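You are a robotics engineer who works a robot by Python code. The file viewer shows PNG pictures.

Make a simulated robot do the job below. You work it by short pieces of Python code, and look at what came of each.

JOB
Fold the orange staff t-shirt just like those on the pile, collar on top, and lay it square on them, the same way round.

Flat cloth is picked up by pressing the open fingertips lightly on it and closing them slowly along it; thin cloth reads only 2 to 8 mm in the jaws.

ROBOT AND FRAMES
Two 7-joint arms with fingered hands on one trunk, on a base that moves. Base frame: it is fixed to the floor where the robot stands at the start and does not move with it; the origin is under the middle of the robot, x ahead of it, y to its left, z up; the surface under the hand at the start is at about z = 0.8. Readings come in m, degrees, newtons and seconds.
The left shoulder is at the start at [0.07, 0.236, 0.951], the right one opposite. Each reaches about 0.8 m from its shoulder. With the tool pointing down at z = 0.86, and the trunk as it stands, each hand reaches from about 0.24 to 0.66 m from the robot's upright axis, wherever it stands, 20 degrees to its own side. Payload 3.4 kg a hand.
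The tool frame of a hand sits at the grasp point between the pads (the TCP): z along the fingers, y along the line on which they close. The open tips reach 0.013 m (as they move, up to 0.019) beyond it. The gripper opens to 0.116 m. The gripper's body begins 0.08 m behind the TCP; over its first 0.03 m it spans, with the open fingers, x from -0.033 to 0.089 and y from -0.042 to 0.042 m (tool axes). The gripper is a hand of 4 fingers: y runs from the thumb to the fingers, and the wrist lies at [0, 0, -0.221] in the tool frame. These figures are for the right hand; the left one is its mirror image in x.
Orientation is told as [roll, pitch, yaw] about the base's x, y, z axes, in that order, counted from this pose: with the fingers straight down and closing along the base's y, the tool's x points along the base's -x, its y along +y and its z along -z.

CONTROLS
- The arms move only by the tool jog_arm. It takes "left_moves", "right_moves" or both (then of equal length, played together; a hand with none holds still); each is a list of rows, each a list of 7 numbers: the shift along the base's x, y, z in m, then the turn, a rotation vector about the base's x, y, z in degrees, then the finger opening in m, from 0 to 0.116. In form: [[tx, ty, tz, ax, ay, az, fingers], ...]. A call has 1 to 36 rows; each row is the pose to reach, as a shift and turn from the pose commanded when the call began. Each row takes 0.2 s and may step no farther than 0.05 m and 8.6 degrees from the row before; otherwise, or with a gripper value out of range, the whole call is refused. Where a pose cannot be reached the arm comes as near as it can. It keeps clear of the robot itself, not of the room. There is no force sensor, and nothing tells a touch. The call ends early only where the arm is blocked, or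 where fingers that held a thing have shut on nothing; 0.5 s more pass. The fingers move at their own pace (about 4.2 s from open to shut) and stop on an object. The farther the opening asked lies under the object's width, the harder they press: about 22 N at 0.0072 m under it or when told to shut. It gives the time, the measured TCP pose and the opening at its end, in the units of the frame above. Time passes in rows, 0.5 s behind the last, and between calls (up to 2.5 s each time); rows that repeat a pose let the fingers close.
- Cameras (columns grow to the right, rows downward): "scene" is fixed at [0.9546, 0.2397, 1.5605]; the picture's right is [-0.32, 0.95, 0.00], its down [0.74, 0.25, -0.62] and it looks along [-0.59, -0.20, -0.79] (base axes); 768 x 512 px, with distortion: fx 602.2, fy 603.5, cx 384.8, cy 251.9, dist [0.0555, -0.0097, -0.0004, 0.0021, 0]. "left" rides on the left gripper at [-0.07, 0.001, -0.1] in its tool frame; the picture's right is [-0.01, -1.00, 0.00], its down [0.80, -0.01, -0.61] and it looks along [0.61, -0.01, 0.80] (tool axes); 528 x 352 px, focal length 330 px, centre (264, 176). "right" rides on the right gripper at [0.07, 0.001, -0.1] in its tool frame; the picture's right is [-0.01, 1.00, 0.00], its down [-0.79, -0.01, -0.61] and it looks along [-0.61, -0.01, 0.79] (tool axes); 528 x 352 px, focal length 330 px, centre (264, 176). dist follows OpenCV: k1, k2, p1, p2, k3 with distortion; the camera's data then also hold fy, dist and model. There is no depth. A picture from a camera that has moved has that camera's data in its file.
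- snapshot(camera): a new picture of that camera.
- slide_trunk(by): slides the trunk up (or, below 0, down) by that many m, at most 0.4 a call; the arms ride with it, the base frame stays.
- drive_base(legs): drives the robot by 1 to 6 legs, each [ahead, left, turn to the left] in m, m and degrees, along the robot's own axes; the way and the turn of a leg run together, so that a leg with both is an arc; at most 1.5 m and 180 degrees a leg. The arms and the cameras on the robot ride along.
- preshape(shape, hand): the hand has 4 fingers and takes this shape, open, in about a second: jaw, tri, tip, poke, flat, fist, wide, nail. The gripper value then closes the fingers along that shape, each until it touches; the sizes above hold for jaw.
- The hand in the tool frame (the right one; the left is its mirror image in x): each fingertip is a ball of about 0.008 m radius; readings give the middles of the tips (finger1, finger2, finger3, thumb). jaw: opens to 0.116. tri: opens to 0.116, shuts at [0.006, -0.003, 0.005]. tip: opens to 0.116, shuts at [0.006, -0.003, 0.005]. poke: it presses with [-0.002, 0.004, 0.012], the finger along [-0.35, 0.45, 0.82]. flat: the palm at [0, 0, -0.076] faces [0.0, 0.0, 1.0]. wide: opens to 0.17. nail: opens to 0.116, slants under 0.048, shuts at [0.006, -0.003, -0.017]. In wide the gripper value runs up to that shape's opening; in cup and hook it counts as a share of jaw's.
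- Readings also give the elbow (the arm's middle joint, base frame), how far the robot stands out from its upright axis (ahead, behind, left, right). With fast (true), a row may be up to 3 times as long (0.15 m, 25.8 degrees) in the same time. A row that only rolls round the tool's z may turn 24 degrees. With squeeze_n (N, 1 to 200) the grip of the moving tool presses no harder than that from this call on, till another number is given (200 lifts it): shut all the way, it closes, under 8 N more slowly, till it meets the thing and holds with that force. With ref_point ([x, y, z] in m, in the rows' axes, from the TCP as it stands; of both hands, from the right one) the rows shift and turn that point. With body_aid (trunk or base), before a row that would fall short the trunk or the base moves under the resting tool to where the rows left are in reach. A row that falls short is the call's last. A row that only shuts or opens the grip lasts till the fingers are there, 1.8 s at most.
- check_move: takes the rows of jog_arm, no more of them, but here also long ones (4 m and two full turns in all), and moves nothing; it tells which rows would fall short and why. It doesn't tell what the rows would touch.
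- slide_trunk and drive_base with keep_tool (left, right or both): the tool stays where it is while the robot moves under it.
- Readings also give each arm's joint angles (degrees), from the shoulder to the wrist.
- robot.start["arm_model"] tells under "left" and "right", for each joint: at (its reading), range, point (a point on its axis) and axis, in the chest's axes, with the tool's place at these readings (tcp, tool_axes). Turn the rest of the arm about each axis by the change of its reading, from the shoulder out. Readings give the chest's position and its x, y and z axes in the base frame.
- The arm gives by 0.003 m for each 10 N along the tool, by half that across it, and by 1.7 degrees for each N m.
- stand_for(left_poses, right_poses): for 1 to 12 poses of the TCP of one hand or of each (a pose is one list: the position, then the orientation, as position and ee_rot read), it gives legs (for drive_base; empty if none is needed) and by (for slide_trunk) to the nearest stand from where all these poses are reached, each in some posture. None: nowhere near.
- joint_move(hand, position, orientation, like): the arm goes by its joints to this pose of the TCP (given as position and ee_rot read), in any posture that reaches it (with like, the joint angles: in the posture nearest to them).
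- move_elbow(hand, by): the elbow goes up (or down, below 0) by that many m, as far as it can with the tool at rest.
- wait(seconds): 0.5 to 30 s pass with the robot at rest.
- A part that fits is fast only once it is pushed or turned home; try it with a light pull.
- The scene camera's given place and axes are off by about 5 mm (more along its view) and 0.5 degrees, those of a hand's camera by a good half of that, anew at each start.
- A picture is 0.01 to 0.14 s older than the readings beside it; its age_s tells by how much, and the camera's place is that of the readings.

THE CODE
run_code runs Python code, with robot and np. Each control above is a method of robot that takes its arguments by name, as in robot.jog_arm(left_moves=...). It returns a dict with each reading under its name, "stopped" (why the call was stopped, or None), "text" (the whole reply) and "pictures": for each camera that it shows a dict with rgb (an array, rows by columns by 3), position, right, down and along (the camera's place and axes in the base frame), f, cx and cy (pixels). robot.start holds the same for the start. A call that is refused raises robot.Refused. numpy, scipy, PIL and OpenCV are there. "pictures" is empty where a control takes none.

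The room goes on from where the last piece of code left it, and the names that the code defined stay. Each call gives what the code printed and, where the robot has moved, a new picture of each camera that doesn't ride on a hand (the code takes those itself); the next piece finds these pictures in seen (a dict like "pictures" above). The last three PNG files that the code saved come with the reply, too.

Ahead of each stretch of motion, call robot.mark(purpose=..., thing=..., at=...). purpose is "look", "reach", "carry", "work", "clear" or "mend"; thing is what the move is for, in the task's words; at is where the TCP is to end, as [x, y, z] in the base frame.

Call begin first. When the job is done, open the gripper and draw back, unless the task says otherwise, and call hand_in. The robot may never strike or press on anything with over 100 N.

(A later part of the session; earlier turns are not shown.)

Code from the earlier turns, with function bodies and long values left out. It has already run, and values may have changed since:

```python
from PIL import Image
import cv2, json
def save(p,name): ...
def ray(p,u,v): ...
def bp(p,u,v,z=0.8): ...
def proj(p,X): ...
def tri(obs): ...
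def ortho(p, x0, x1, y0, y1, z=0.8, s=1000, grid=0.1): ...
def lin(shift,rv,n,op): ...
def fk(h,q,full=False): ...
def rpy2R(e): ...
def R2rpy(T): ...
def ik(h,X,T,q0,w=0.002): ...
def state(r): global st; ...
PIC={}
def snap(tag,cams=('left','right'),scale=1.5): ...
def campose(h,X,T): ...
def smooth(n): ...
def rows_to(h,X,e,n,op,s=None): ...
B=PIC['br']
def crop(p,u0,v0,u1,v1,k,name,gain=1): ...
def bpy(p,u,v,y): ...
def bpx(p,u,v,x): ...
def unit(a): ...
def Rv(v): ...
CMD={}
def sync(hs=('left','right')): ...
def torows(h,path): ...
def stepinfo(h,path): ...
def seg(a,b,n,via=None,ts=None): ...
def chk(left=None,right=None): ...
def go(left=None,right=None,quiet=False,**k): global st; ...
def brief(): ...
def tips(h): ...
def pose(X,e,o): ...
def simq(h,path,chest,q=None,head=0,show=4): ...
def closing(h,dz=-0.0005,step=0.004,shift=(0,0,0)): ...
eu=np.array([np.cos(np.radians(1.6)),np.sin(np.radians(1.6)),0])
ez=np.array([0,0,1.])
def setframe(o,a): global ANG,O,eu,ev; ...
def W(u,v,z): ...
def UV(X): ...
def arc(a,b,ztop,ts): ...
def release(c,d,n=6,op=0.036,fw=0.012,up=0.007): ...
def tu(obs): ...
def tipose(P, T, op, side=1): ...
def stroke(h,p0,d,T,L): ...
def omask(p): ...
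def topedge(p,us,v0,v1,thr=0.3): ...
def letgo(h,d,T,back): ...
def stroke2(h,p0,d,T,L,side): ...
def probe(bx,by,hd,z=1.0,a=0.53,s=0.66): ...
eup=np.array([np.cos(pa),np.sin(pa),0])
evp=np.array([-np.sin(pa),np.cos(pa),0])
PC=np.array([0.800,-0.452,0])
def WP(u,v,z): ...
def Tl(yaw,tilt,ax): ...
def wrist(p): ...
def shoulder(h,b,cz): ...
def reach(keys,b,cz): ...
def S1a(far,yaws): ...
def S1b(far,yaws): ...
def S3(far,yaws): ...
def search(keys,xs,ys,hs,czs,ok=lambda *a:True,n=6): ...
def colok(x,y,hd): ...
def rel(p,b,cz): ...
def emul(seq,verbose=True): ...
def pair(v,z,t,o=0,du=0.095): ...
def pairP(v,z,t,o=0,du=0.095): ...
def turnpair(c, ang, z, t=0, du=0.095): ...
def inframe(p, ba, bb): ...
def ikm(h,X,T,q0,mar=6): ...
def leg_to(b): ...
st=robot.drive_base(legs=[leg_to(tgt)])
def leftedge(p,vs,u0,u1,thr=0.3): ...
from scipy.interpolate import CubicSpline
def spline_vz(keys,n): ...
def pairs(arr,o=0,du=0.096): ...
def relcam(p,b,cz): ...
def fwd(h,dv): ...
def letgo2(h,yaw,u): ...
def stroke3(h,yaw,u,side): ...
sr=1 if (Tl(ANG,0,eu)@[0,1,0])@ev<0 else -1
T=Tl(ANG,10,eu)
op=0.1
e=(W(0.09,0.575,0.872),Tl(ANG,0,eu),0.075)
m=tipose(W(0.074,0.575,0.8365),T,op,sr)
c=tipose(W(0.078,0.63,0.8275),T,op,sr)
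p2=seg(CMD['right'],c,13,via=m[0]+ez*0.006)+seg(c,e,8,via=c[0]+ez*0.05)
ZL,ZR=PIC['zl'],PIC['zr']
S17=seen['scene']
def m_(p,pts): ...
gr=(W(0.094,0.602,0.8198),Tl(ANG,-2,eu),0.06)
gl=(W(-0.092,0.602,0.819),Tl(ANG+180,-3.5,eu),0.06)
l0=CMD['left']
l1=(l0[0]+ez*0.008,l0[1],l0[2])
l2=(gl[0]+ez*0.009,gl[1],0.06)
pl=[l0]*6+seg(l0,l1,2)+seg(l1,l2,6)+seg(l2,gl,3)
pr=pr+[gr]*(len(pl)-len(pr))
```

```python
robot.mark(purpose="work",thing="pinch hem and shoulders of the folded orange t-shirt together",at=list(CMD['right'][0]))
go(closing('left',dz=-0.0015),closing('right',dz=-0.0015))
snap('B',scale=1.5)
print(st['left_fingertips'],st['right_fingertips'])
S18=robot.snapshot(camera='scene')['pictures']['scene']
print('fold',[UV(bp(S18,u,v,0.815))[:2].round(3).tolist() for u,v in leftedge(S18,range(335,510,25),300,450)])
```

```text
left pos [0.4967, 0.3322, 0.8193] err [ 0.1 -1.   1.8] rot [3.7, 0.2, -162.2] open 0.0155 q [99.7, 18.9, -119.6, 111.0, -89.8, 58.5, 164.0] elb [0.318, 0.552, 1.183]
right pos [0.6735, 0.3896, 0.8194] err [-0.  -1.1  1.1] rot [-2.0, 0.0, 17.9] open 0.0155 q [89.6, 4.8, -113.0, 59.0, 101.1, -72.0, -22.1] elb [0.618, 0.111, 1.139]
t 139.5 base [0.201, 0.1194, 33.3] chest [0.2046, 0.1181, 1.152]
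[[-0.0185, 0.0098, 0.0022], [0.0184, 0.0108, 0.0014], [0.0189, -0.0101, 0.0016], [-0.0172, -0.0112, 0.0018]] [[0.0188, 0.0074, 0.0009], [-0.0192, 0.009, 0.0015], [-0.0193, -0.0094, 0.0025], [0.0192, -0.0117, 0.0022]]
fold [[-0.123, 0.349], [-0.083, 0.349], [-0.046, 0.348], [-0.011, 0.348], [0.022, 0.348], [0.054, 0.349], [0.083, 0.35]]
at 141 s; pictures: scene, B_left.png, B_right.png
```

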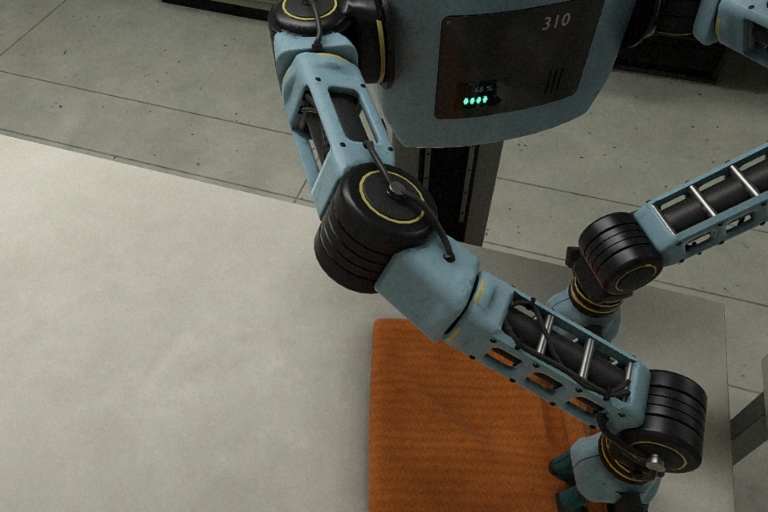

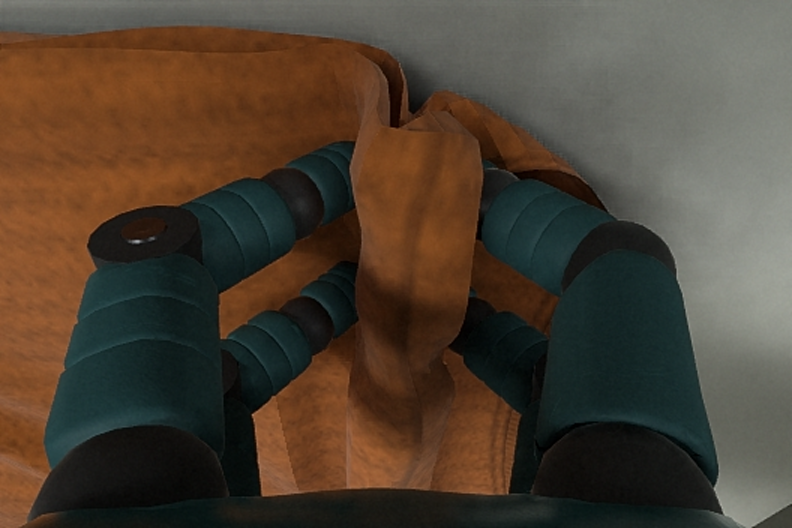

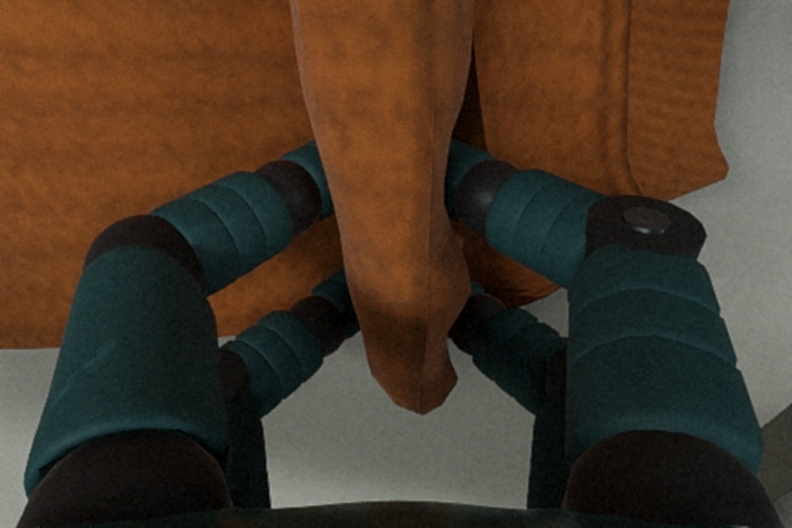

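```python
BR=PIC['Br']; print(m_(BR,[(729,180,0.805),(650,200,0.805)]))
UL,UR=-0.092,0.094
gl=(W(UL,0.575,0.91),Tl(ANG+180,-4,eu),0); gr=(W(UR,0.575,0.91),Tl(ANG,-4,eu),0)
pl=seg(CMD['left'],gl,8,via=W(UL,0.598,0.87)); pr=seg(CMD['right'],gr,8,via=W(UR,0.598,0.87))
if chk(pl,pr):
    robot.mark(purpose="carry",thing="folded orange t-shirt to the pile",at=list(WP(-0.094,-0.08,0.89)))
    go(pl,pr); snap('C',scale=1.5)
```

```text
[[0.083, 0.685], [0.089, 0.667]]
left 8 max step 0.016 m 0.1 deg
right 8 max step 0.015 m 0.3 deg
every row is in reach
left fingertips at the last pose, as now bent (base frame): [[0.49, 0.291, 0.909], [0.526, 0.303, 0.909], [0.52, 0.322, 0.907], [0.485, 0.311, 0.907]]
right fingertips at the last pose, as now bent (base frame): [[0.661, 0.366, 0.908], [0.697, 0.378, 0.907], [0.703, 0.361, 0.909], [0.668, 0.347, 0.909]]
left pos [0.5048, 0.3066, 0.91] err [-0.2 -0.9  0. ] rot [4.1, 0.1, -162.1] open 0.0154 q [107.5, 18.5, -109.2, 113.0, -78.5, 67.6, 164.2] elb [0.314, 0.545, 1.223]
right pos [0.6815, 0.3643, 0.9097] err [-0.4 -0.7 -0.3] rot [-3.9, -0.1, 17.9] open 0.0154 q [100.4, 12.1, -109.8, 70.0, 104.4, -80.8, -20.0] elb [0.633, 0.08, 1.191]
t 145.3 base [0.201, 0.1194, 33.3] chest [0.2054, 0.1189, 1.1516]
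at 146 s; pictures: scene, C_left.png, C_right.png
```

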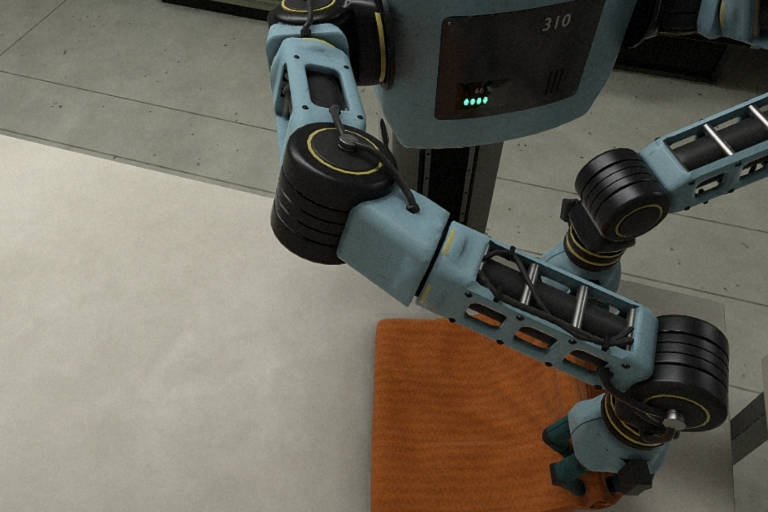

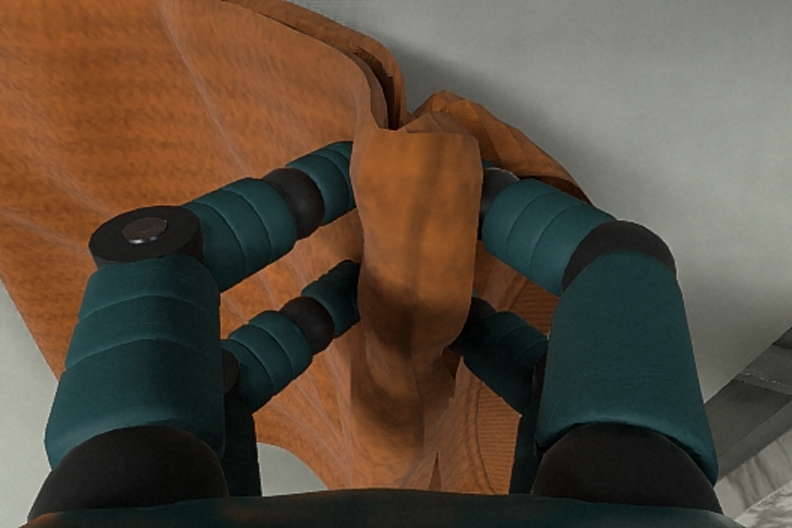

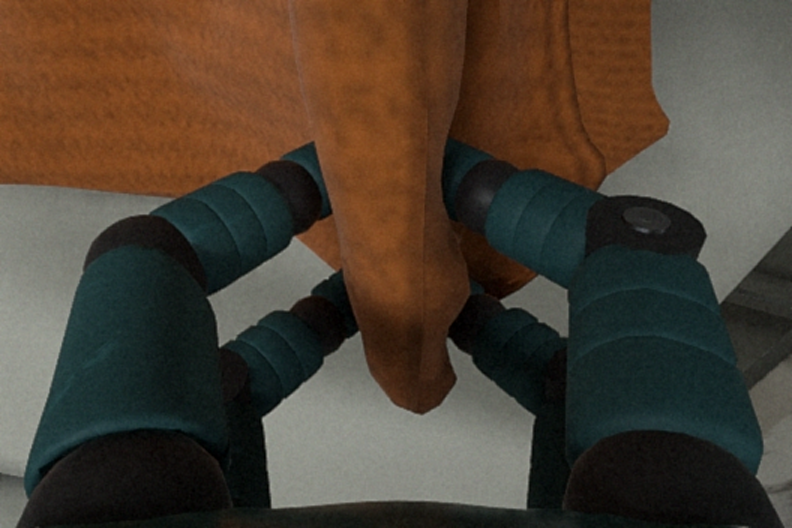

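```python
gl=(W(UL,0.485,1.105),Tl(ANG+180,-6,eu),0); gr=(W(UR,0.485,1.105),Tl(ANG,-6,eu),0)
pl=seg(CMD['left'],gl,14,via=W(UL,0.52,1.0)); pr=seg(CMD['right'],gr,14,via=W(UR,0.52,1.0))
if chk(pl,pr):
    go(pl,pr)
    if not st['stopped']:
        st=robot.slide_trunk(by=0.085); sync(); brief()
    snap('D',scale=1.5)
```

```text
left 14 max step 0.020 m 0.2 deg
right 14 max step 0.020 m 0.2 deg
every row is in reach
left fingertips at the last pose, as now bent (base frame): [[0.518, 0.205, 1.104], [0.554, 0.217, 1.104], [0.548, 0.236, 1.102], [0.511, 0.225, 1.102]]
right fingertips at the last pose, as now bent (base frame): [[0.689, 0.28, 1.103], [0.725, 0.293, 1.102], [0.731, 0.276, 1.104], [0.695, 0.261, 1.104]]
left pos [0.5328, 0.2205, 1.1047] err [ 0.  -1.4 -0.3] rot [5.9, -0.1, -161.9] open 0.0154 q [121.4, 4.7, -88.1, 92.0, -56.9, 87.4, 163.5] elb [0.33, 0.476, 1.295]
right pos [0.7103, 0.2777, 1.1048] err [ 0.6 -1.7 -0.2] rot [-5.9, -0.1, 18.0] open 0.0154 q [119.8, 25.6, -102.5, 75.5, 112.7, -102.8, -26.5] elb [0.632, 0.005, 1.274]
t 149.1 base [0.201, 0.1194, 33.3] chest [0.2056, 0.1179, 1.1509]
left pos [0.5334, 0.2211, 1.189] err [0. 0. 0.] rot [6.0, -0.2, -161.8] open 0.0154 q [121.9, 4.8, -88.8, 92.1, -56.4, 86.7, 163.2] elb [0.329, 0.476, 1.383]
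right pos [0.7103, 0.2782, 1.1886] err [0. 0. 0.] rot [-5.9, -0.1, 17.9] open 0.0154 q [120.3, 25.5, -103.5, 75.8, 113.3, -102.1, -26.5] elb [0.631, 0.005, 1.361]
t 151.0 base [0.201, 0.1194, 33.3] chest [0.2061, 0.1182, 1.2367]
at 151 s; pictures: scene, D_left.png, D_right.png
```

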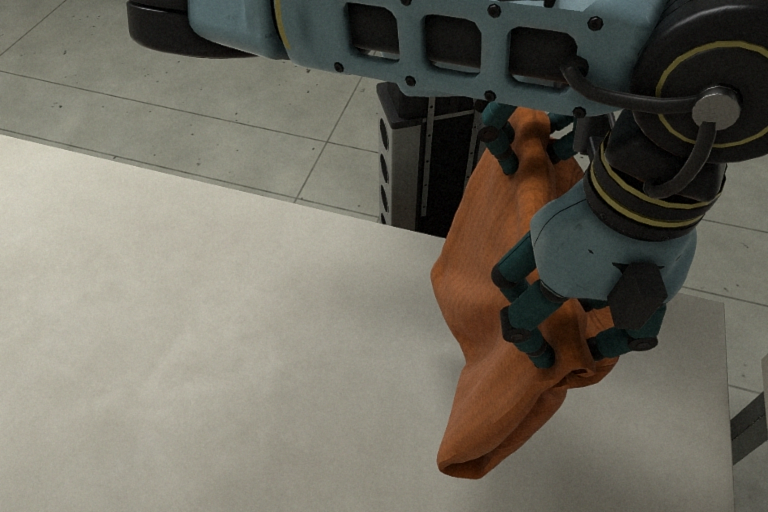

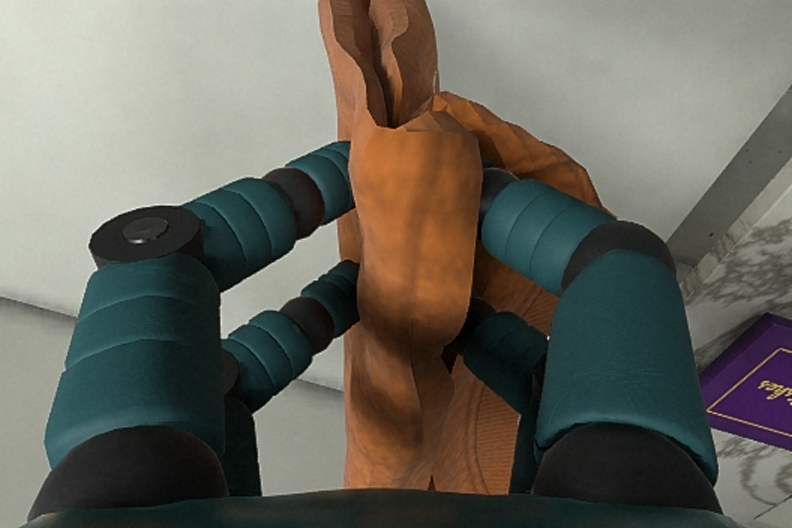

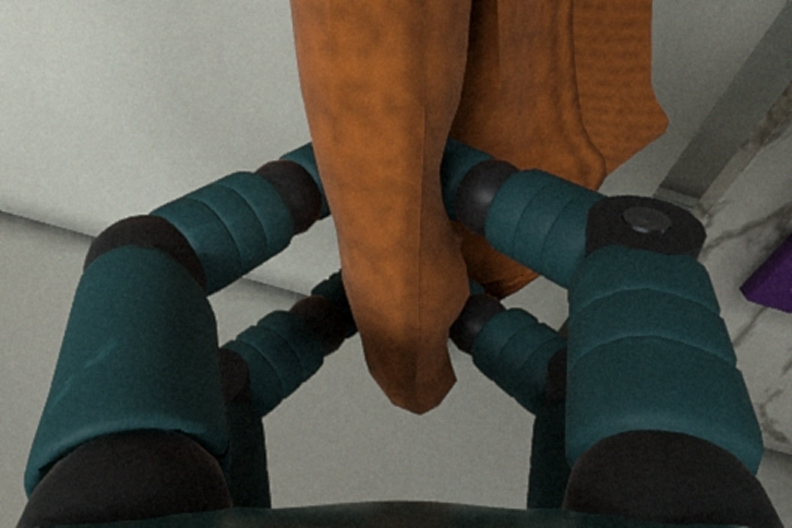

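```python
bnow=tuple(st['robot x, y, heading']); b3=(0.332,-0.55,-15)
c0=(CMD['left'][0]+CMD['right'][0])/2
cE=inframe((WP(0,-0.32,1.185),np.eye(3),0),b3,bnow)[0]; aE=-172.7+(bnow[2]-b3[2])
pl,pr=[],[]
for t in smooth(30):
    c=c0+(cE-c0)*t; l,r=turnpair(c,18+(aE-18)*t,c[2],t=-6+36*t*t,du=0.093); pl.append(l); pr.append(r)
ok=chk(pl,pr)
q=simq('left',pl,np.array(st['chest position']),head=33.3,show=6); q=simq('right',pr,np.array(st['chest position']),head=33.3,show=6)
if ok:
    go(pl,pr); snap('E',scale=1.5)
```

```text
left 30 max step 0.016 m 6.4 deg
right 30 max step 0.007 m 6.4 deg
every row is in reach
left fingertips at the last pose, as now bent (base frame): [[0.76, 0.45, 1.179], [0.738, 0.418, 1.179], [0.752, 0.409, 1.189], [0.774, 0.439, 1.19]]
right fingertips at the last pose, as now bent (base frame): [[0.667, 0.288, 1.189], [0.647, 0.256, 1.189], [0.634, 0.265, 1.18], [0.653, 0.298, 1.179]]
left 5 [117.  10. -88.  91. -59.  92. 138.] 0.000 0.0 elbow [0.33 0.5  1.36]
left 11 [113.  11. -88.  81. -67. 100.  94.] 0.000 0.0 elbow [0.33 0.51 1.35]
left 17 [111.   9. -89.  68. -78.  96.  45.] 0.000 0.0 elbow [0.34 0.51 1.34]
left 23 [106.   8. -85.  55. -82.  84.   2.] 0.000 0.0 elbow [0.35 0.5  1.31]
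left 29 [101.   1. -79.  36. -77.  80. -31.] 0.000 0.0 elbow [0.37 0.48 1.3 ]
right 5 [ 121.   28. -106.   74.  115. -102.  -11.] 0.000 0.0 elbow [ 0.64 -0.01  1.36]
right 11 [ 124.   36. -109.   83.  117.  -97.   22.] 0.000 0.0 elbow [ 0.64 -0.05  1.36]
right 17 [ 132.   42. -113.  100.  114.  -89.   67.] 0.000 0.0 elbow [ 0.62 -0.08  1.38]
right 23 [ 138.   29. -117.  104.  111.  -89.  111.] 0.000 0.0 elbow [ 0.6  -0.04  1.42]
right 29 [ 137.   12. -119.   93.  115.  -96.  132.] 0.000 0.0 elbow [0.57 0.04 1.43]
left pos [0.7559, 0.4303, 1.1854] err [0.2 0.3 0.4] rot [-30.1, 0.2, 55.3] open 0.0146 q [101.0, 1.0, -77.8, 37.0, -77.9, 80.2, -30.4] elb [0.368, 0.48, 1.296]
right pos [0.6504, 0.2768, 1.1867] err [-0.3  0.3  1.7] rot [29.9, -0.1, -124.3] open 0.0146 q [137.1, 12.5, -117.8, 93.6, 113.7, -97.4, 132.5] elb [0.573, 0.036, 1.428]
t 157.9 base [0.201, 0.1194, 33.3] chest [0.2059, 0.119, 1.2371]
at 158 s; pictures: scene, E_left.png, E_right.png
```

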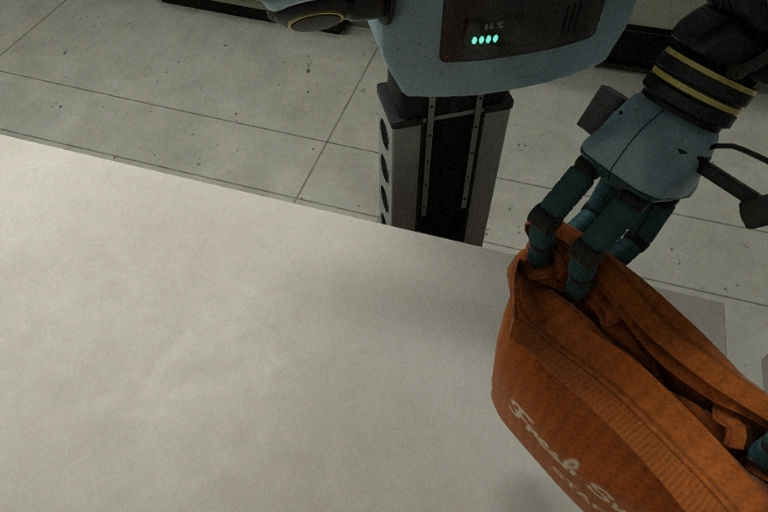

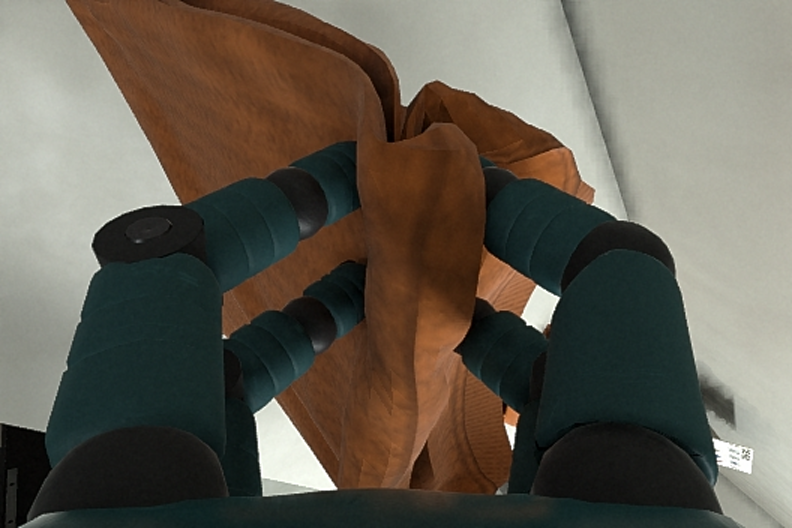

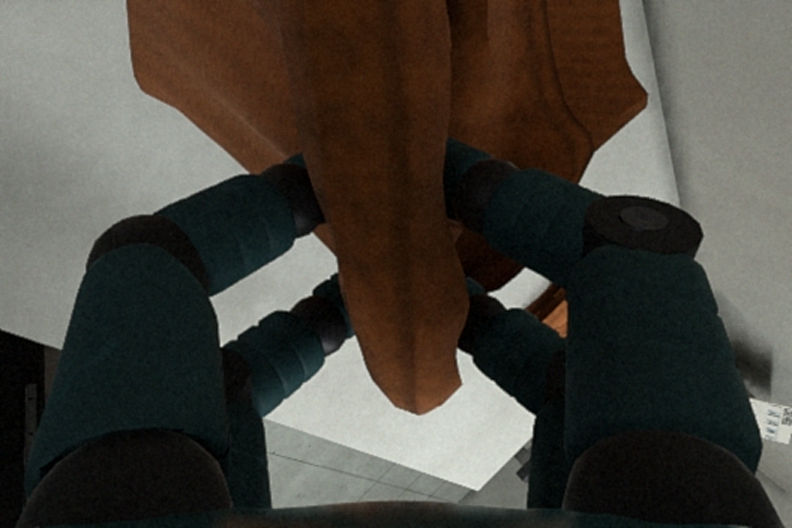

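```python
def legs_to(bs):
    x,y,h=st['robot x, y, heading']; out=[]
    for b in bs:
        th=b[2]-h; D=Rv([0,0,-h-th/2])@np.array([b[0]-x,b[1]-y,0]); k=np.sinc(np.radians(th)/2/np.pi)
        out.append([float(D[0]/k),float(D[1]/k),float(th)]); x,y,h=b
    return out
lg=legs_to([(0.255,-0.25,-15),(0.328,-0.55,-15)]); print(lg)
st=robot.drive_base(legs=lg); print(st['stopped']); sync(); brief()
snap('F',scale=1.5)
def UVP(X): d=np.array(X)-PC; return np.array([d@eup,d@evp,d[2]])
print(UVP(st['left_position']),UVP(st['right_position']))
```

```text
[[-0.005593148464380296, -0.3845730662211438, -48.3], [0.14815829884985823, -0.2708839575942365, 0.0]]
None
left pos [0.905, -0.7788, 1.1846] err [0. 0. 0.] rot [-30.0, 0.2, 5.2] open 0.0146 q [101.1, 1.0, -77.7, 36.9, -77.9, 80.2, -30.3] elb [0.694, -0.448, 1.295]
right pos [0.7196, -0.7954, 1.1856] err [0. 0. 0.] rot [29.9, -0.1, -174.4] open 0.0142 q [138.0, 12.0, -118.8, 93.6, 114.7, -96.6, 132.1] elb [0.4829, -0.886, 1.43]
t 163.0 base [0.309, -0.5518, -16.9] chest [0.3139, -0.5557, 1.2361]
[ 0.0626 -0.3375  1.1846] [-0.1234 -0.3304  1.1856]
at 164 s; pictures: scene, F_left.png, F_right.png
```

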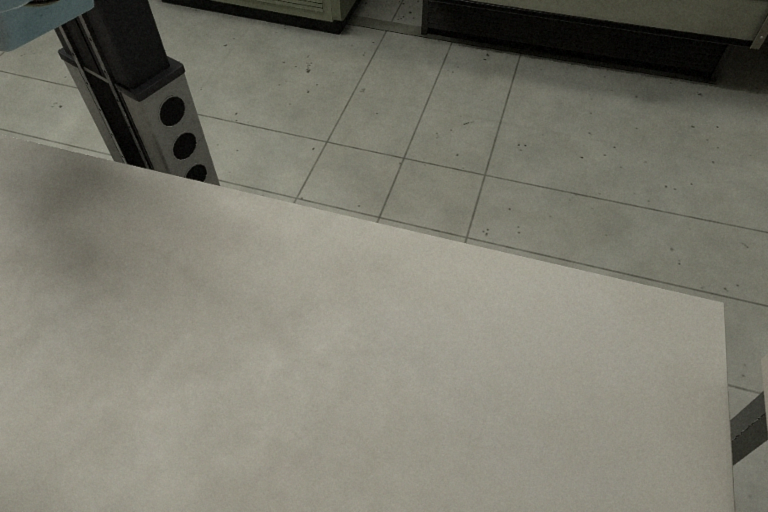

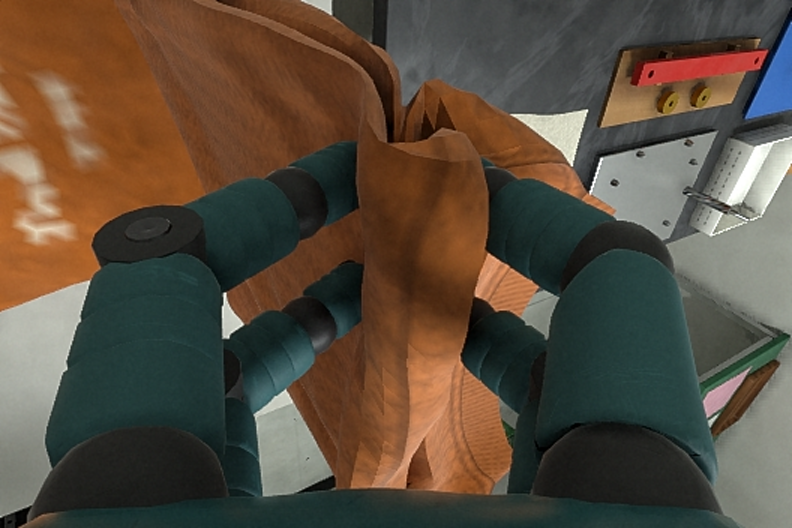

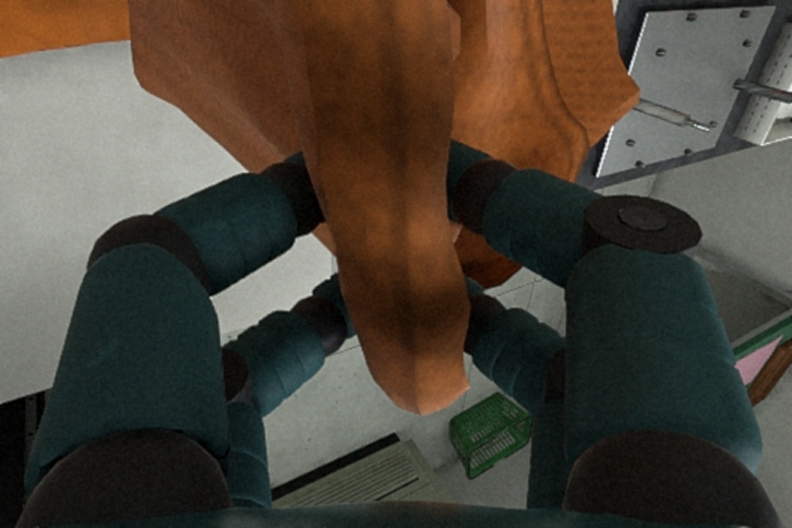

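```python
FL2,FR2=PIC['Fl'],PIC['Fr']
Image.fromarray(ortho(FL2,0.6,1.05,-0.9,-0.5,z=0.845,s=2000,grid=0.05)).save('o1.png')
Image.fromarray(ortho(B,0.6,1.05,-0.9,-0.5,z=0.845,s=2000,grid=0.05)).save('o2.png')
def tp(obs):
    X,e=tri(obs); return UVP(X).round(4),[a.tolist() for a in e]
print('staff start',tp([(FL2,88/1.5,160/1.5),(B,223,161)]))
print('staff end',tp([(FL2,48/1.5,80/1.5),(B,250,179)]))
print('F',tp([(FL2,42/1.5,228/1.5),(B,228,128)]))
print('near bottom corner',tp([(FL2,228/1.5,297/1.5),(FR2,137/1.5,84/1.5)]))
for z in (0.84,0.85): print(z,'pile near edge L',[UVP(bp(FL2,u/1.5,v/1.5,z)).round(3) for u,v in [(0,311),(88,281)]],'R',[UVP(bp(FR2,u/1.5,v/1.5,z)).round(3) for u,v in [(0,57),(130,40)]])
for z in (0.84,0.85): print(z,'B outline',[UVP(bp(B,*uv,z=z))[:2].round(3).tolist() for uv in [(313,22),(130,144),(185,188),(239,226),(300,204),(398,162),(367,42.5),(406.5,122.5)]])
print('table edge',bp(FL2,305/1.5,0,0.8),bp(FL2,332/1.5,15/1.5,0.8),bp(FL2,0,515/1.5,0.8),bp(FR2,0,403/1.5,0.8))
```

```text
staff start (array([-0.0309, -0.2542,  0.8562]), [[-0.7, -0.3], [-0.5, 0.0]])
staff end (array([ 0.0293, -0.2502,  0.8534]), [[-2.8, -1.1], [-1.4, 0.1]])
F (array([-0.0763, -0.2054,  0.8548]), [[-0.4, -0.1], [-0.3, 0.0]])
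near bottom corner (array([-0.1468, -0.3046,  0.9258]), [[-8.5, 3.5], [12.2, -3.3]])
0.84 pile near edge L [array([-0.148, -0.146,  0.84 ]), array([-0.145, -0.214,  0.84 ])] R [array([-0.139, -0.222,  0.84 ]), array([-0.14 , -0.302,  0.84 ])]
0.85 pile near edge L [array([-0.141, -0.149,  0.85 ]), array([-0.138, -0.216,  0.85 ])] R [array([-0.137, -0.223,  0.85 ]), array([-0.138, -0.302,  0.85 ])]
0.84 B outline [[-0.129, -0.04], [-0.129, -0.355], [-0.005, -0.366], [0.149, -0.367], [0.156, -0.226], [0.149, -0.038], [-0.072, -0.0], [0.074, -0.001]]
0.85 B outline [[-0.134, -0.038], [-0.134, -0.345], [-0.013, -0.356], [0.137, -0.357], [0.144, -0.22], [0.137, -0.037], [-0.078, -0.0], [0.064, -0.0]]
table edge [ 0.9045 -0.9066  0.8   ] [ 0.8924 -0.9332  0.8   ] [ 0.3635 -0.522   0.8   ] [ 0.3551 -0.5846  0.8   ]
at 164 s; pictures: o1.png, o2.png
```

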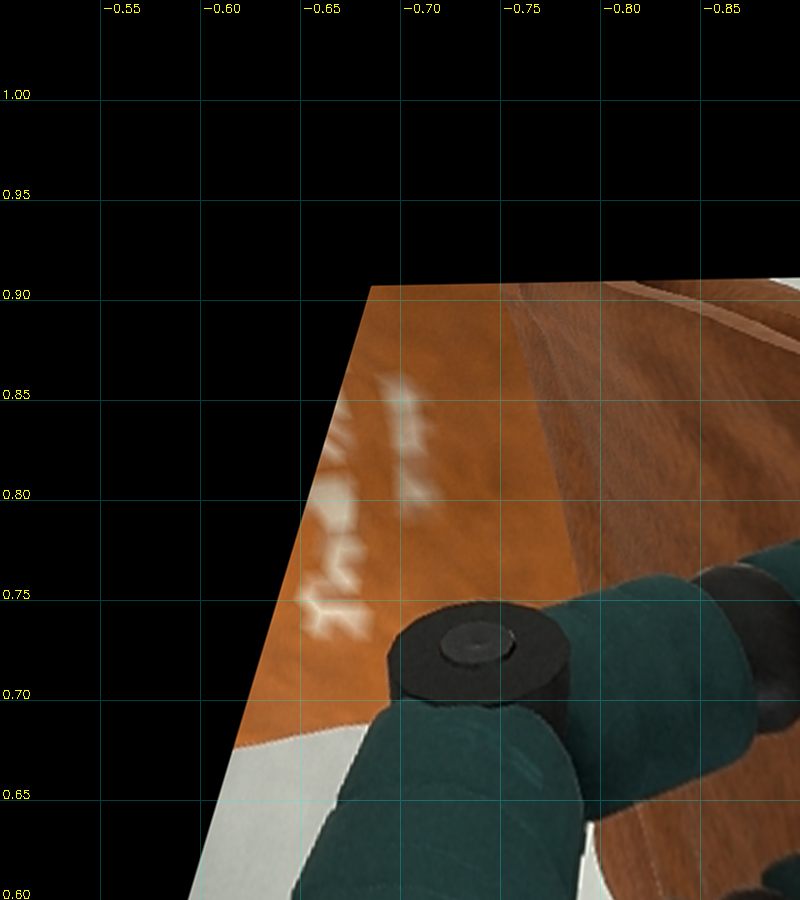

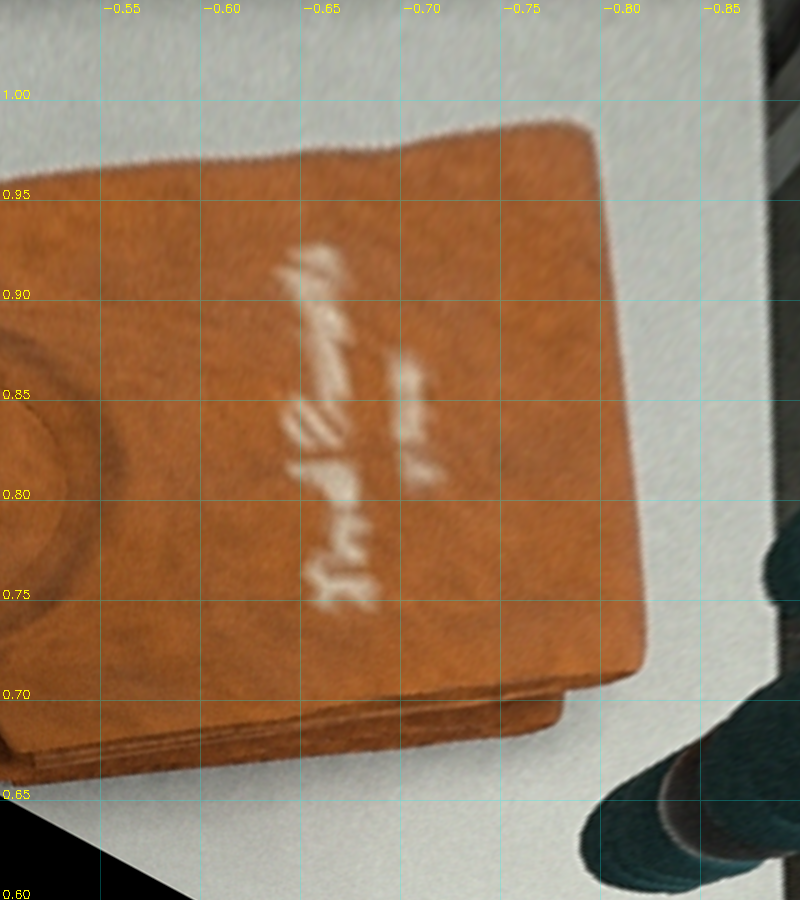

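```python
def pairsP(arr,o=0,du=0.093):
    L_,R_=[],[]
    for v,z,t,u in arr:
        L_.append((WP(u+du,v,z),Tl(7.3,t,eup),o)); R_.append((WP(u-du,v,z),Tl(187.3,t,eup),o))
    return L_,R_
def spl(keys,n,ts=None):
    k=np.array(keys,float); d=np.r_[0,np.cumsum(np.hypot(np.diff(k[:,0]),np.diff(k[:,1])))]
    return CubicSpline(d/d[-1],k,bc_type='natural')(smooth(n) if ts is None else ts)
a1=spl([(-0.334,1.185,-30,-0.030),(-0.35,1.155,-42,-0.012),(-0.358,1.125,-46,0.0)],8)
a2=spl([(-0.358,1.125,-46,0.0),(-0.345,1.11,-46,0),(-0.305,1.09,-45,0),(-0.24,1.04,-42,0)],12)
pl,pr=pairsP(np.r_[a1,a2]); ok=chk(pl,pr)
hd=st['robot x, y, heading'][2]
q=simq('left',pl,np.array(st['chest position']),head=hd,show=4); q=simq('right',pr,np.array(st['chest position']),head=hd,show=4)
```

```text
left 20 max step 0.016 m 3.5 deg
right 20 max step 0.016 m 3.5 deg
every row is in reach
left fingertips at the last pose, as now bent (base frame): [[0.939, -0.669, 1.033], [0.901, -0.673, 1.032], [0.903, -0.688, 1.045], [0.941, -0.684, 1.046]]
right fingertips at the last pose, as now bent (base frame): [[0.757, -0.704, 1.044], [0.72, -0.711, 1.045], [0.718, -0.698, 1.033], [0.755, -0.692, 1.032]]
left 3 [ 93.   9. -76.  48. -78.  66. -29.] 0.000 0.0 elbow [ 0.71 -0.41  1.26]
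left 7 [ 88.   9. -74.  47. -78.  60. -34.] 0.000 0.0 elbow [ 0.72 -0.41  1.23]
left 11 [ 84.  18. -75.  58. -79.  58. -32.] 0.000 0.0 elbow [ 0.72 -0.37  1.22]
left 15 [ 81.  29. -76.  70. -80.  57. -31.] 0.000 0.0 elbow [ 0.72 -0.32  1.2 ]
left 19 [ 78.  34. -77.  75. -80.  56. -32.] 0.000 0.0 elbow [ 0.71 -0.29  1.19]
right 3 [ 135.    5. -125.   93.  107.  -96.  134.] 0.000 0.0 elbow [ 0.51 -0.86  1.42]
right 7 [ 131.    1. -128.   91.  103.  -94.  136.] 0.000 0.0 elbow [ 0.53 -0.85  1.4 ]
right 11 [ 128.   -4. -127.   89.  104.  -94.  140.] 0.000 0.0 elbow [ 0.54 -0.83  1.39]
right 15 [ 123.  -12. -125.   84.  106.  -94.  145.] 0.000 0.0 elbow [ 0.55 -0.79  1.37]
right 19 [ 119.  -17. -125.   80.  107.  -93.  148.] 0.000 0.0 elbow [ 0.56 -0.77  1.35]
at 165 s; pictures: scene
```

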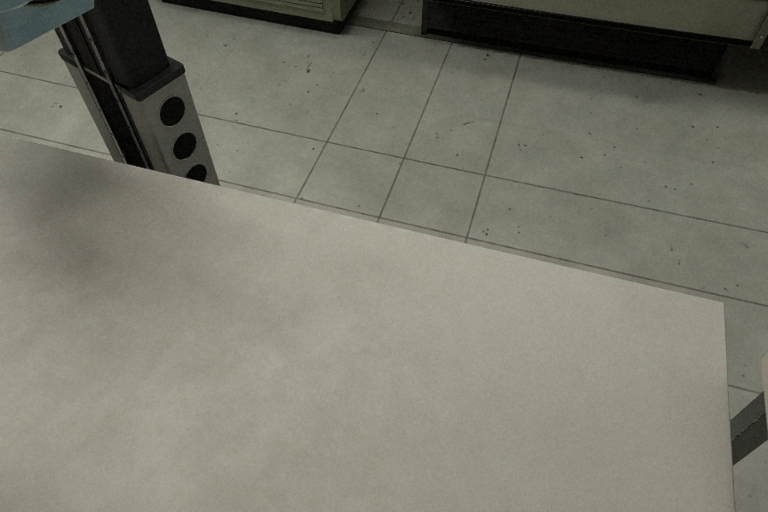

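```python
pl,pr=pairsP(a1); go(pl,pr); snap('G',scale=1.5)
GL,GR=PIC['Gl'],PIC['Gr']
for p,nm in ((GL,'left'),(GR,'right')):
    im=cv2.resize(p['rgb'],None,fx=1.5,fy=1.5,interpolation=cv2.INTER_CUBIC)
    out=np.array([WP(u,v,0.85) for u,v in [(-0.138,-0.04),(-0.138,-0.2),(-0.138,-0.352),(0,-0.354),(0.138,-0.352),(0.138,-0.2),(0.138,-0.04)]])
    uv,zc=proj(p,out)
    for i in range(len(uv)-1):
        if zc[i]>0.03 and zc[i+1]>0.03: cv2.line(im,tuple((uv[i]*1.5).astype(int).tolist()),tuple((uv[i+1]*1.5).astype(int).tolist()),(0,255,255),1)
    Image.fromarray(im).save(f'G_{nm}.png')
```

```text
left pos [0.9364, -0.7934, 1.126] err [-1.3  1.9  1. ] rot [-46.0, -0.1, 7.4] open 0.0144 q [88.2, 10.1, -74.6, 48.7, -78.3, 59.7, -32.9] elb [0.713, -0.407, 1.235]
right pos [0.7526, -0.8172, 1.1253] err [-0.6  1.7  0.3] rot [46.0, -0.1, -172.8] open 0.0141 q [130.7, 1.3, -127.3, 90.9, 102.4, -95.0, 136.5] elb [0.522, -0.847, 1.402]
t 167.4 base [0.3091, -0.5519, -16.9] chest [0.3136, -0.5542, 1.2361]
at 168 s; pictures: scene, G_left.png, G_right.png
```

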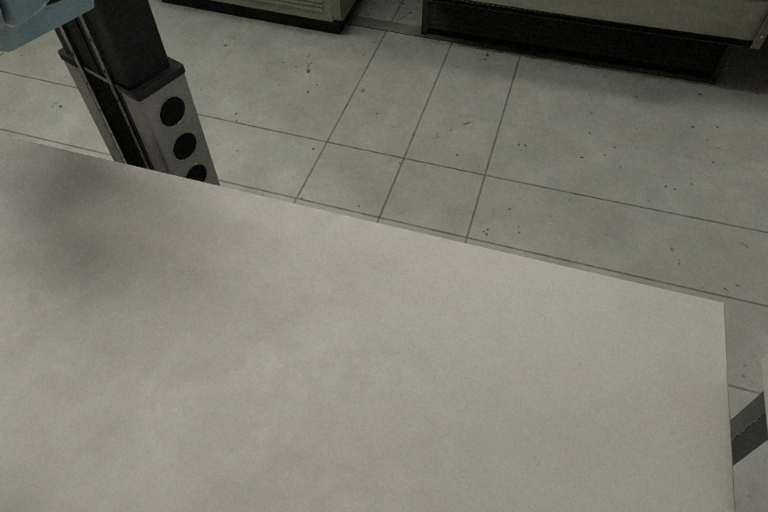

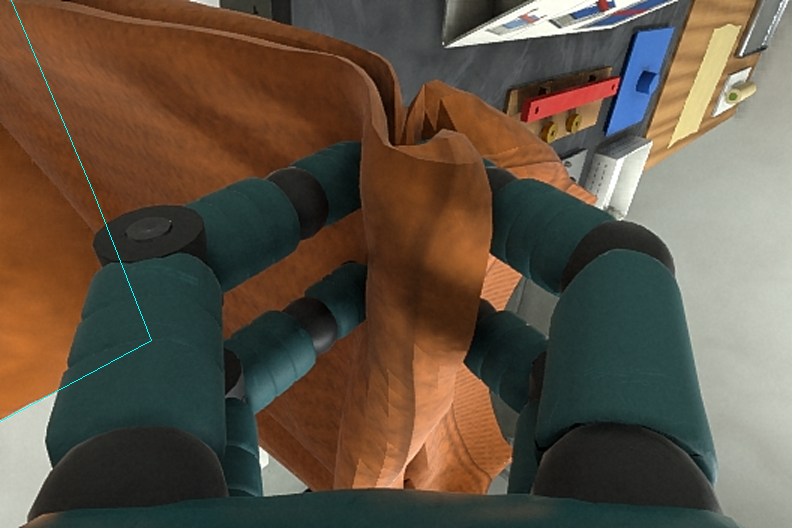

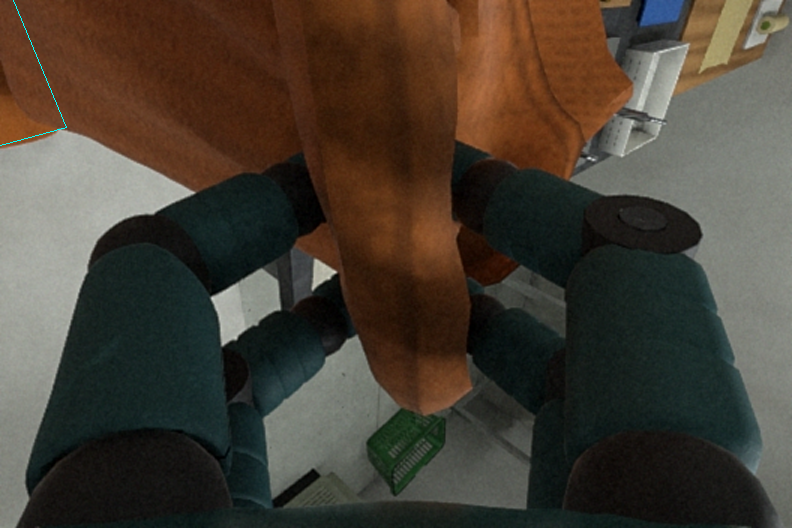

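```python
for z in (0.855,0.865,0.875):
    print(z,'R',[UVP(bp(GR,u/1.5,v/1.5,z))[:2].round(3).tolist() for u,v in [(0,45),(15,98),(45,122)]],'L',[UVP(bp(GL,u/1.5,v/1.5,z))[:2].round(3).tolist() for u,v in [(0,122),(50,178),(95,228)]])
crop(GR,0,0,140,130,7,'c1.png',2.0)
```

```text
0.855 R [[-0.088, -0.338], [-0.114, -0.333], [-0.13, -0.342]] L [[0.058, -0.323], [0.02, -0.334], [-0.022, -0.346]]
0.865 R [[-0.086, -0.336], [-0.112, -0.332], [-0.127, -0.34]] L [[0.061, -0.322], [0.024, -0.332], [-0.016, -0.344]]
0.875 R [[-0.084, -0.335], [-0.109, -0.33], [-0.124, -0.339]] L [[0.064, -0.321], [0.028, -0.331], [-0.011, -0.342]]
at 168 s; pictures: c1.png
```

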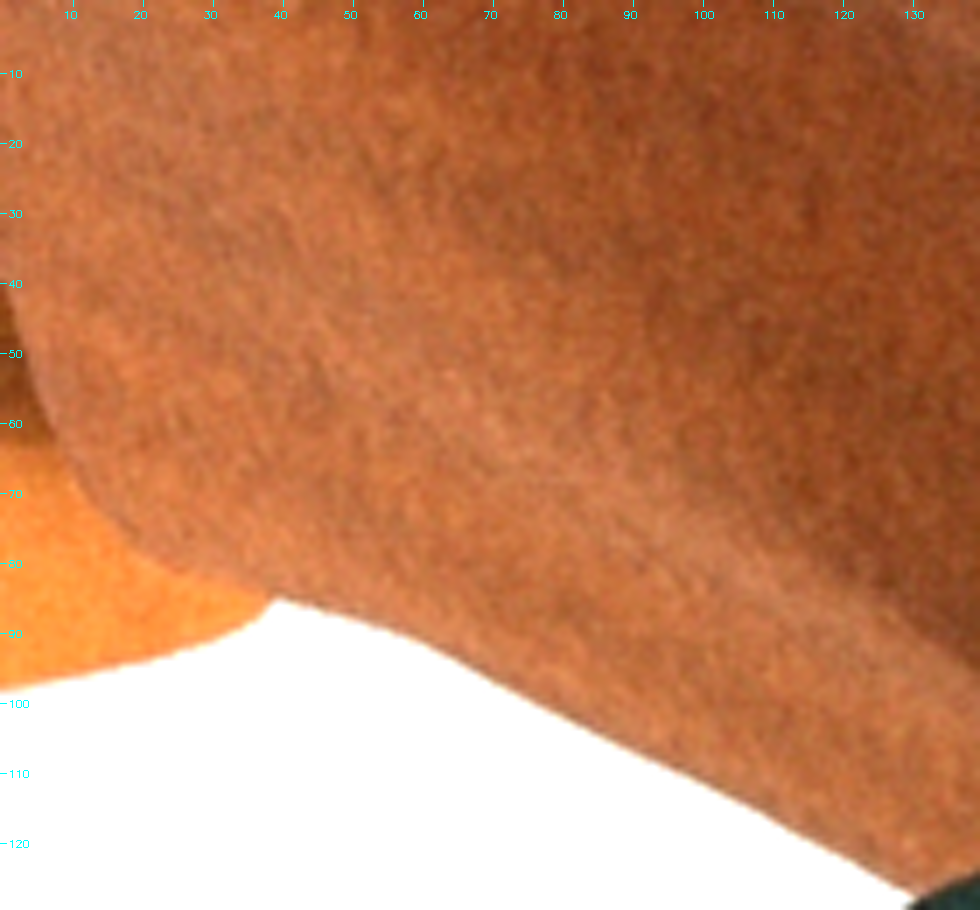

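```python
a2=np.r_[spl([(-0.358,1.125,-46,0.0),(-0.368,1.121,-47,0.0),(-0.371,1.112,-47,0)],4),spl([(-0.371,1.112,-47,0),(-0.345,1.10,-46,0),(-0.305,1.078,-45,0),(-0.245,1.03,-42,0)],12)]
pl,pr=pairsP(a2)
def overlay(tag):
    for nm in ('left','right'):
        p=PIC[tag+nm[0]]; im=cv2.resize(p['rgb'],None,fx=1.5,fy=1.5,interpolation=cv2.INTER_CUBIC)
        if nm=='right': im=np.clip(im*1.35,0,255).astype(np.uint8)
        k=np.array([(-0.076,0),(-0.138,-0.04),(-0.138,-0.352),(0.138,-0.352),(0.138,-0.04),(0.072,0)])
        for a,b in zip(k[:-1],k[1:]):
            uv,zc=proj(p,np.array([WP(*(a+(b-a)*t),0.85) for t in np.linspace(0,1,25)]))
            for (x,y),z in zip(uv*1.5,zc):
                if z>0.03 and -50<x<900 and -50<y<600: cv2.circle(im,(int(x),int(y)),2,(0,255,255),-1)
        Image.fromarray(im).save(f'{tag}_{nm}.png')
if chk(pl,pr):
    go(pl,pr); snap('H',scale=1.5); overlay('H')
```

```text
left 16 max step 0.016 m 0.6 deg
right 16 max step 0.016 m 0.6 deg
every row is in reach
left fingertips at the last pose, as now bent (base frame): [[0.94, -0.674, 1.023], [0.902, -0.679, 1.023], [0.904, -0.694, 1.036], [0.942, -0.689, 1.036]]
right fingertips at the last pose, as now bent (base frame): [[0.758, -0.711, 1.034], [0.72, -0.716, 1.035], [0.719, -0.703, 1.023], [0.755, -0.697, 1.022]]
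left pos [0.9218, -0.6814, 1.0305] err [-1.6  1.8  0.5] rot [-42.1, 0.1, 7.5] open 0.0142 q [77.4, 33.6, -77.4, 75.4, -81.2, 55.0, -31.3] elb [0.71, -0.294, 1.189]
right pos [0.7383, -0.7054, 1.0306] err [-0.6  1.4  0.6] rot [42.2, -0.1, -172.7] open 0.0141 q [116.2, -14.4, -123.1, 81.3, 102.6, -94.8, 149.0] elb [0.563, -0.782, 1.336]
t 172.3 base [0.3091, -0.5519, -16.9] chest [0.3136, -0.5531, 1.236]
at 173 s; pictures: scene, H_left.png, H_right.png
```

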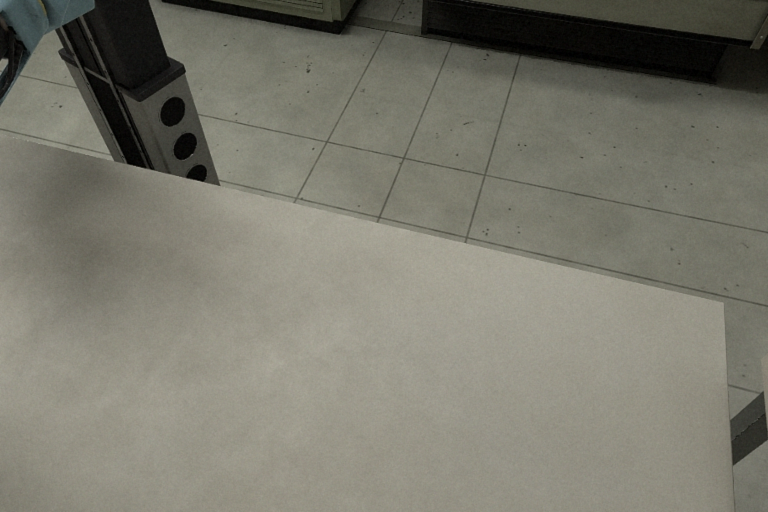

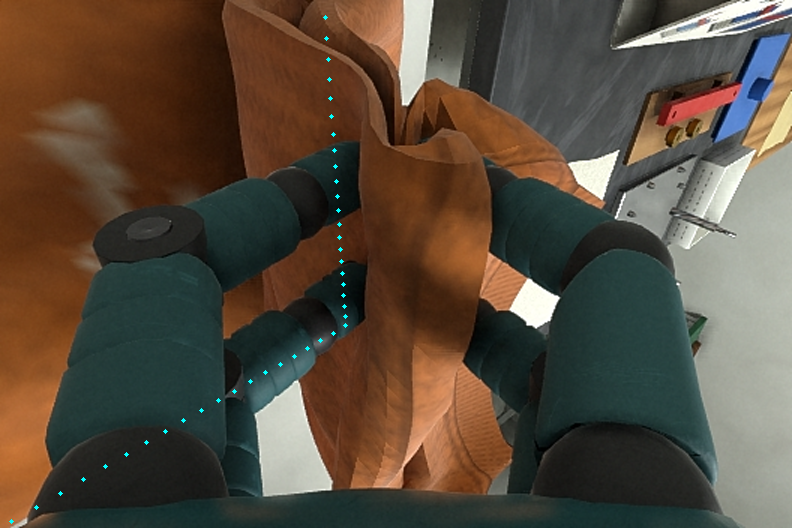

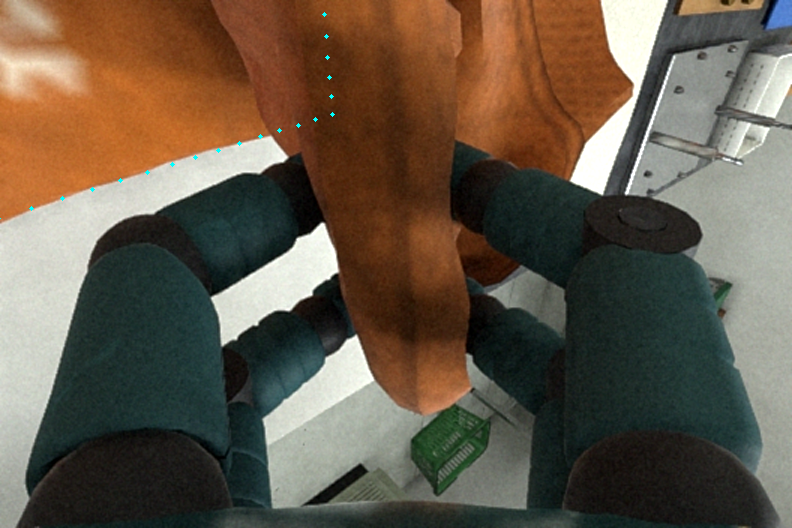

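```python
st=robot.drive_base(legs=legs_to([(0.323,-0.435,-16.9)]),keep_tool='both'); print(st['stopped']); brief(); sync()
l_,r_=UVP(st['left_position']),UVP(st['right_position']); print(l_,r_)
c=(l_+r_)/2
a3=spl([(c[1],c[2],-42,c[0]),(-0.19,0.975,-44,0),(-0.145,0.92,-47,0),(-0.125,0.893,-50,0)],14)
pl,pr=pairsP(a3)
if not st['stopped'] and chk(pl,pr):
    go(pl,pr)
snap('I',scale=1.5); overlay('I')
```

```text
None
left pos [0.9224, -0.6813, 1.0305] err [-1.   1.9  0.5] rot [-42.1, 0.1, 7.8] open 0.0142 q [80.3, 11.6, -79.5, 56.4, -84.6, 53.0, -27.7] elb [0.724, -0.283, 1.194]
right pos [0.7384, -0.7063, 1.0304] err [-0.5  0.5  0.4] rot [42.2, 0.0, -172.4] open 0.0141 q [121.9, 4.8, -129.9, 100.4, 95.6, -87.8, 148.1] elb [0.554, -0.754, 1.365]
t 175.6 base [0.3181, -0.4363, -16.7] chest [0.327, -0.4386, 1.2355]
[ 0.0923 -0.243   1.0305] [-0.0934 -0.2444  1.0304]
left 14 max step 0.017 m 1.0 deg
right 14 max step 0.017 m 1.0 deg
every row is in reach
left fingertips at the last pose, as now bent (base frame): [[0.926, -0.556, 0.885], [0.888, -0.561, 0.885], [0.89, -0.575, 0.9], [0.928, -0.57, 0.9]]
right fingertips at the last pose, as now bent (base frame): [[0.743, -0.59, 0.897], [0.706, -0.596, 0.899], [0.704, -0.585, 0.885], [0.741, -0.579, 0.884]]
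left pos [0.9081, -0.5632, 0.893] err [-0.  1.  0.] rot [-49.9, 0.2, 7.3] open 0.0142 q [57.8, 33.8, -76.0, 73.2, -78.5, 37.1, -48.2] elb [0.695, -0.168, 1.112]
right pos [0.7231, -0.5868, 0.8933] err [-0.5  1.   0.3] rot [49.9, -0.2, -172.5] open 0.0141 q [85.6, -17.7, -124.6, 72.0, 77.3, -103.4, 158.5] elb [0.593, -0.655, 1.199]
t 179.3 base [0.3181, -0.4364, -16.7] chest [0.3266, -0.4373, 1.2349]
at 180 s; pictures: scene, I_left.png, I_right.png
```

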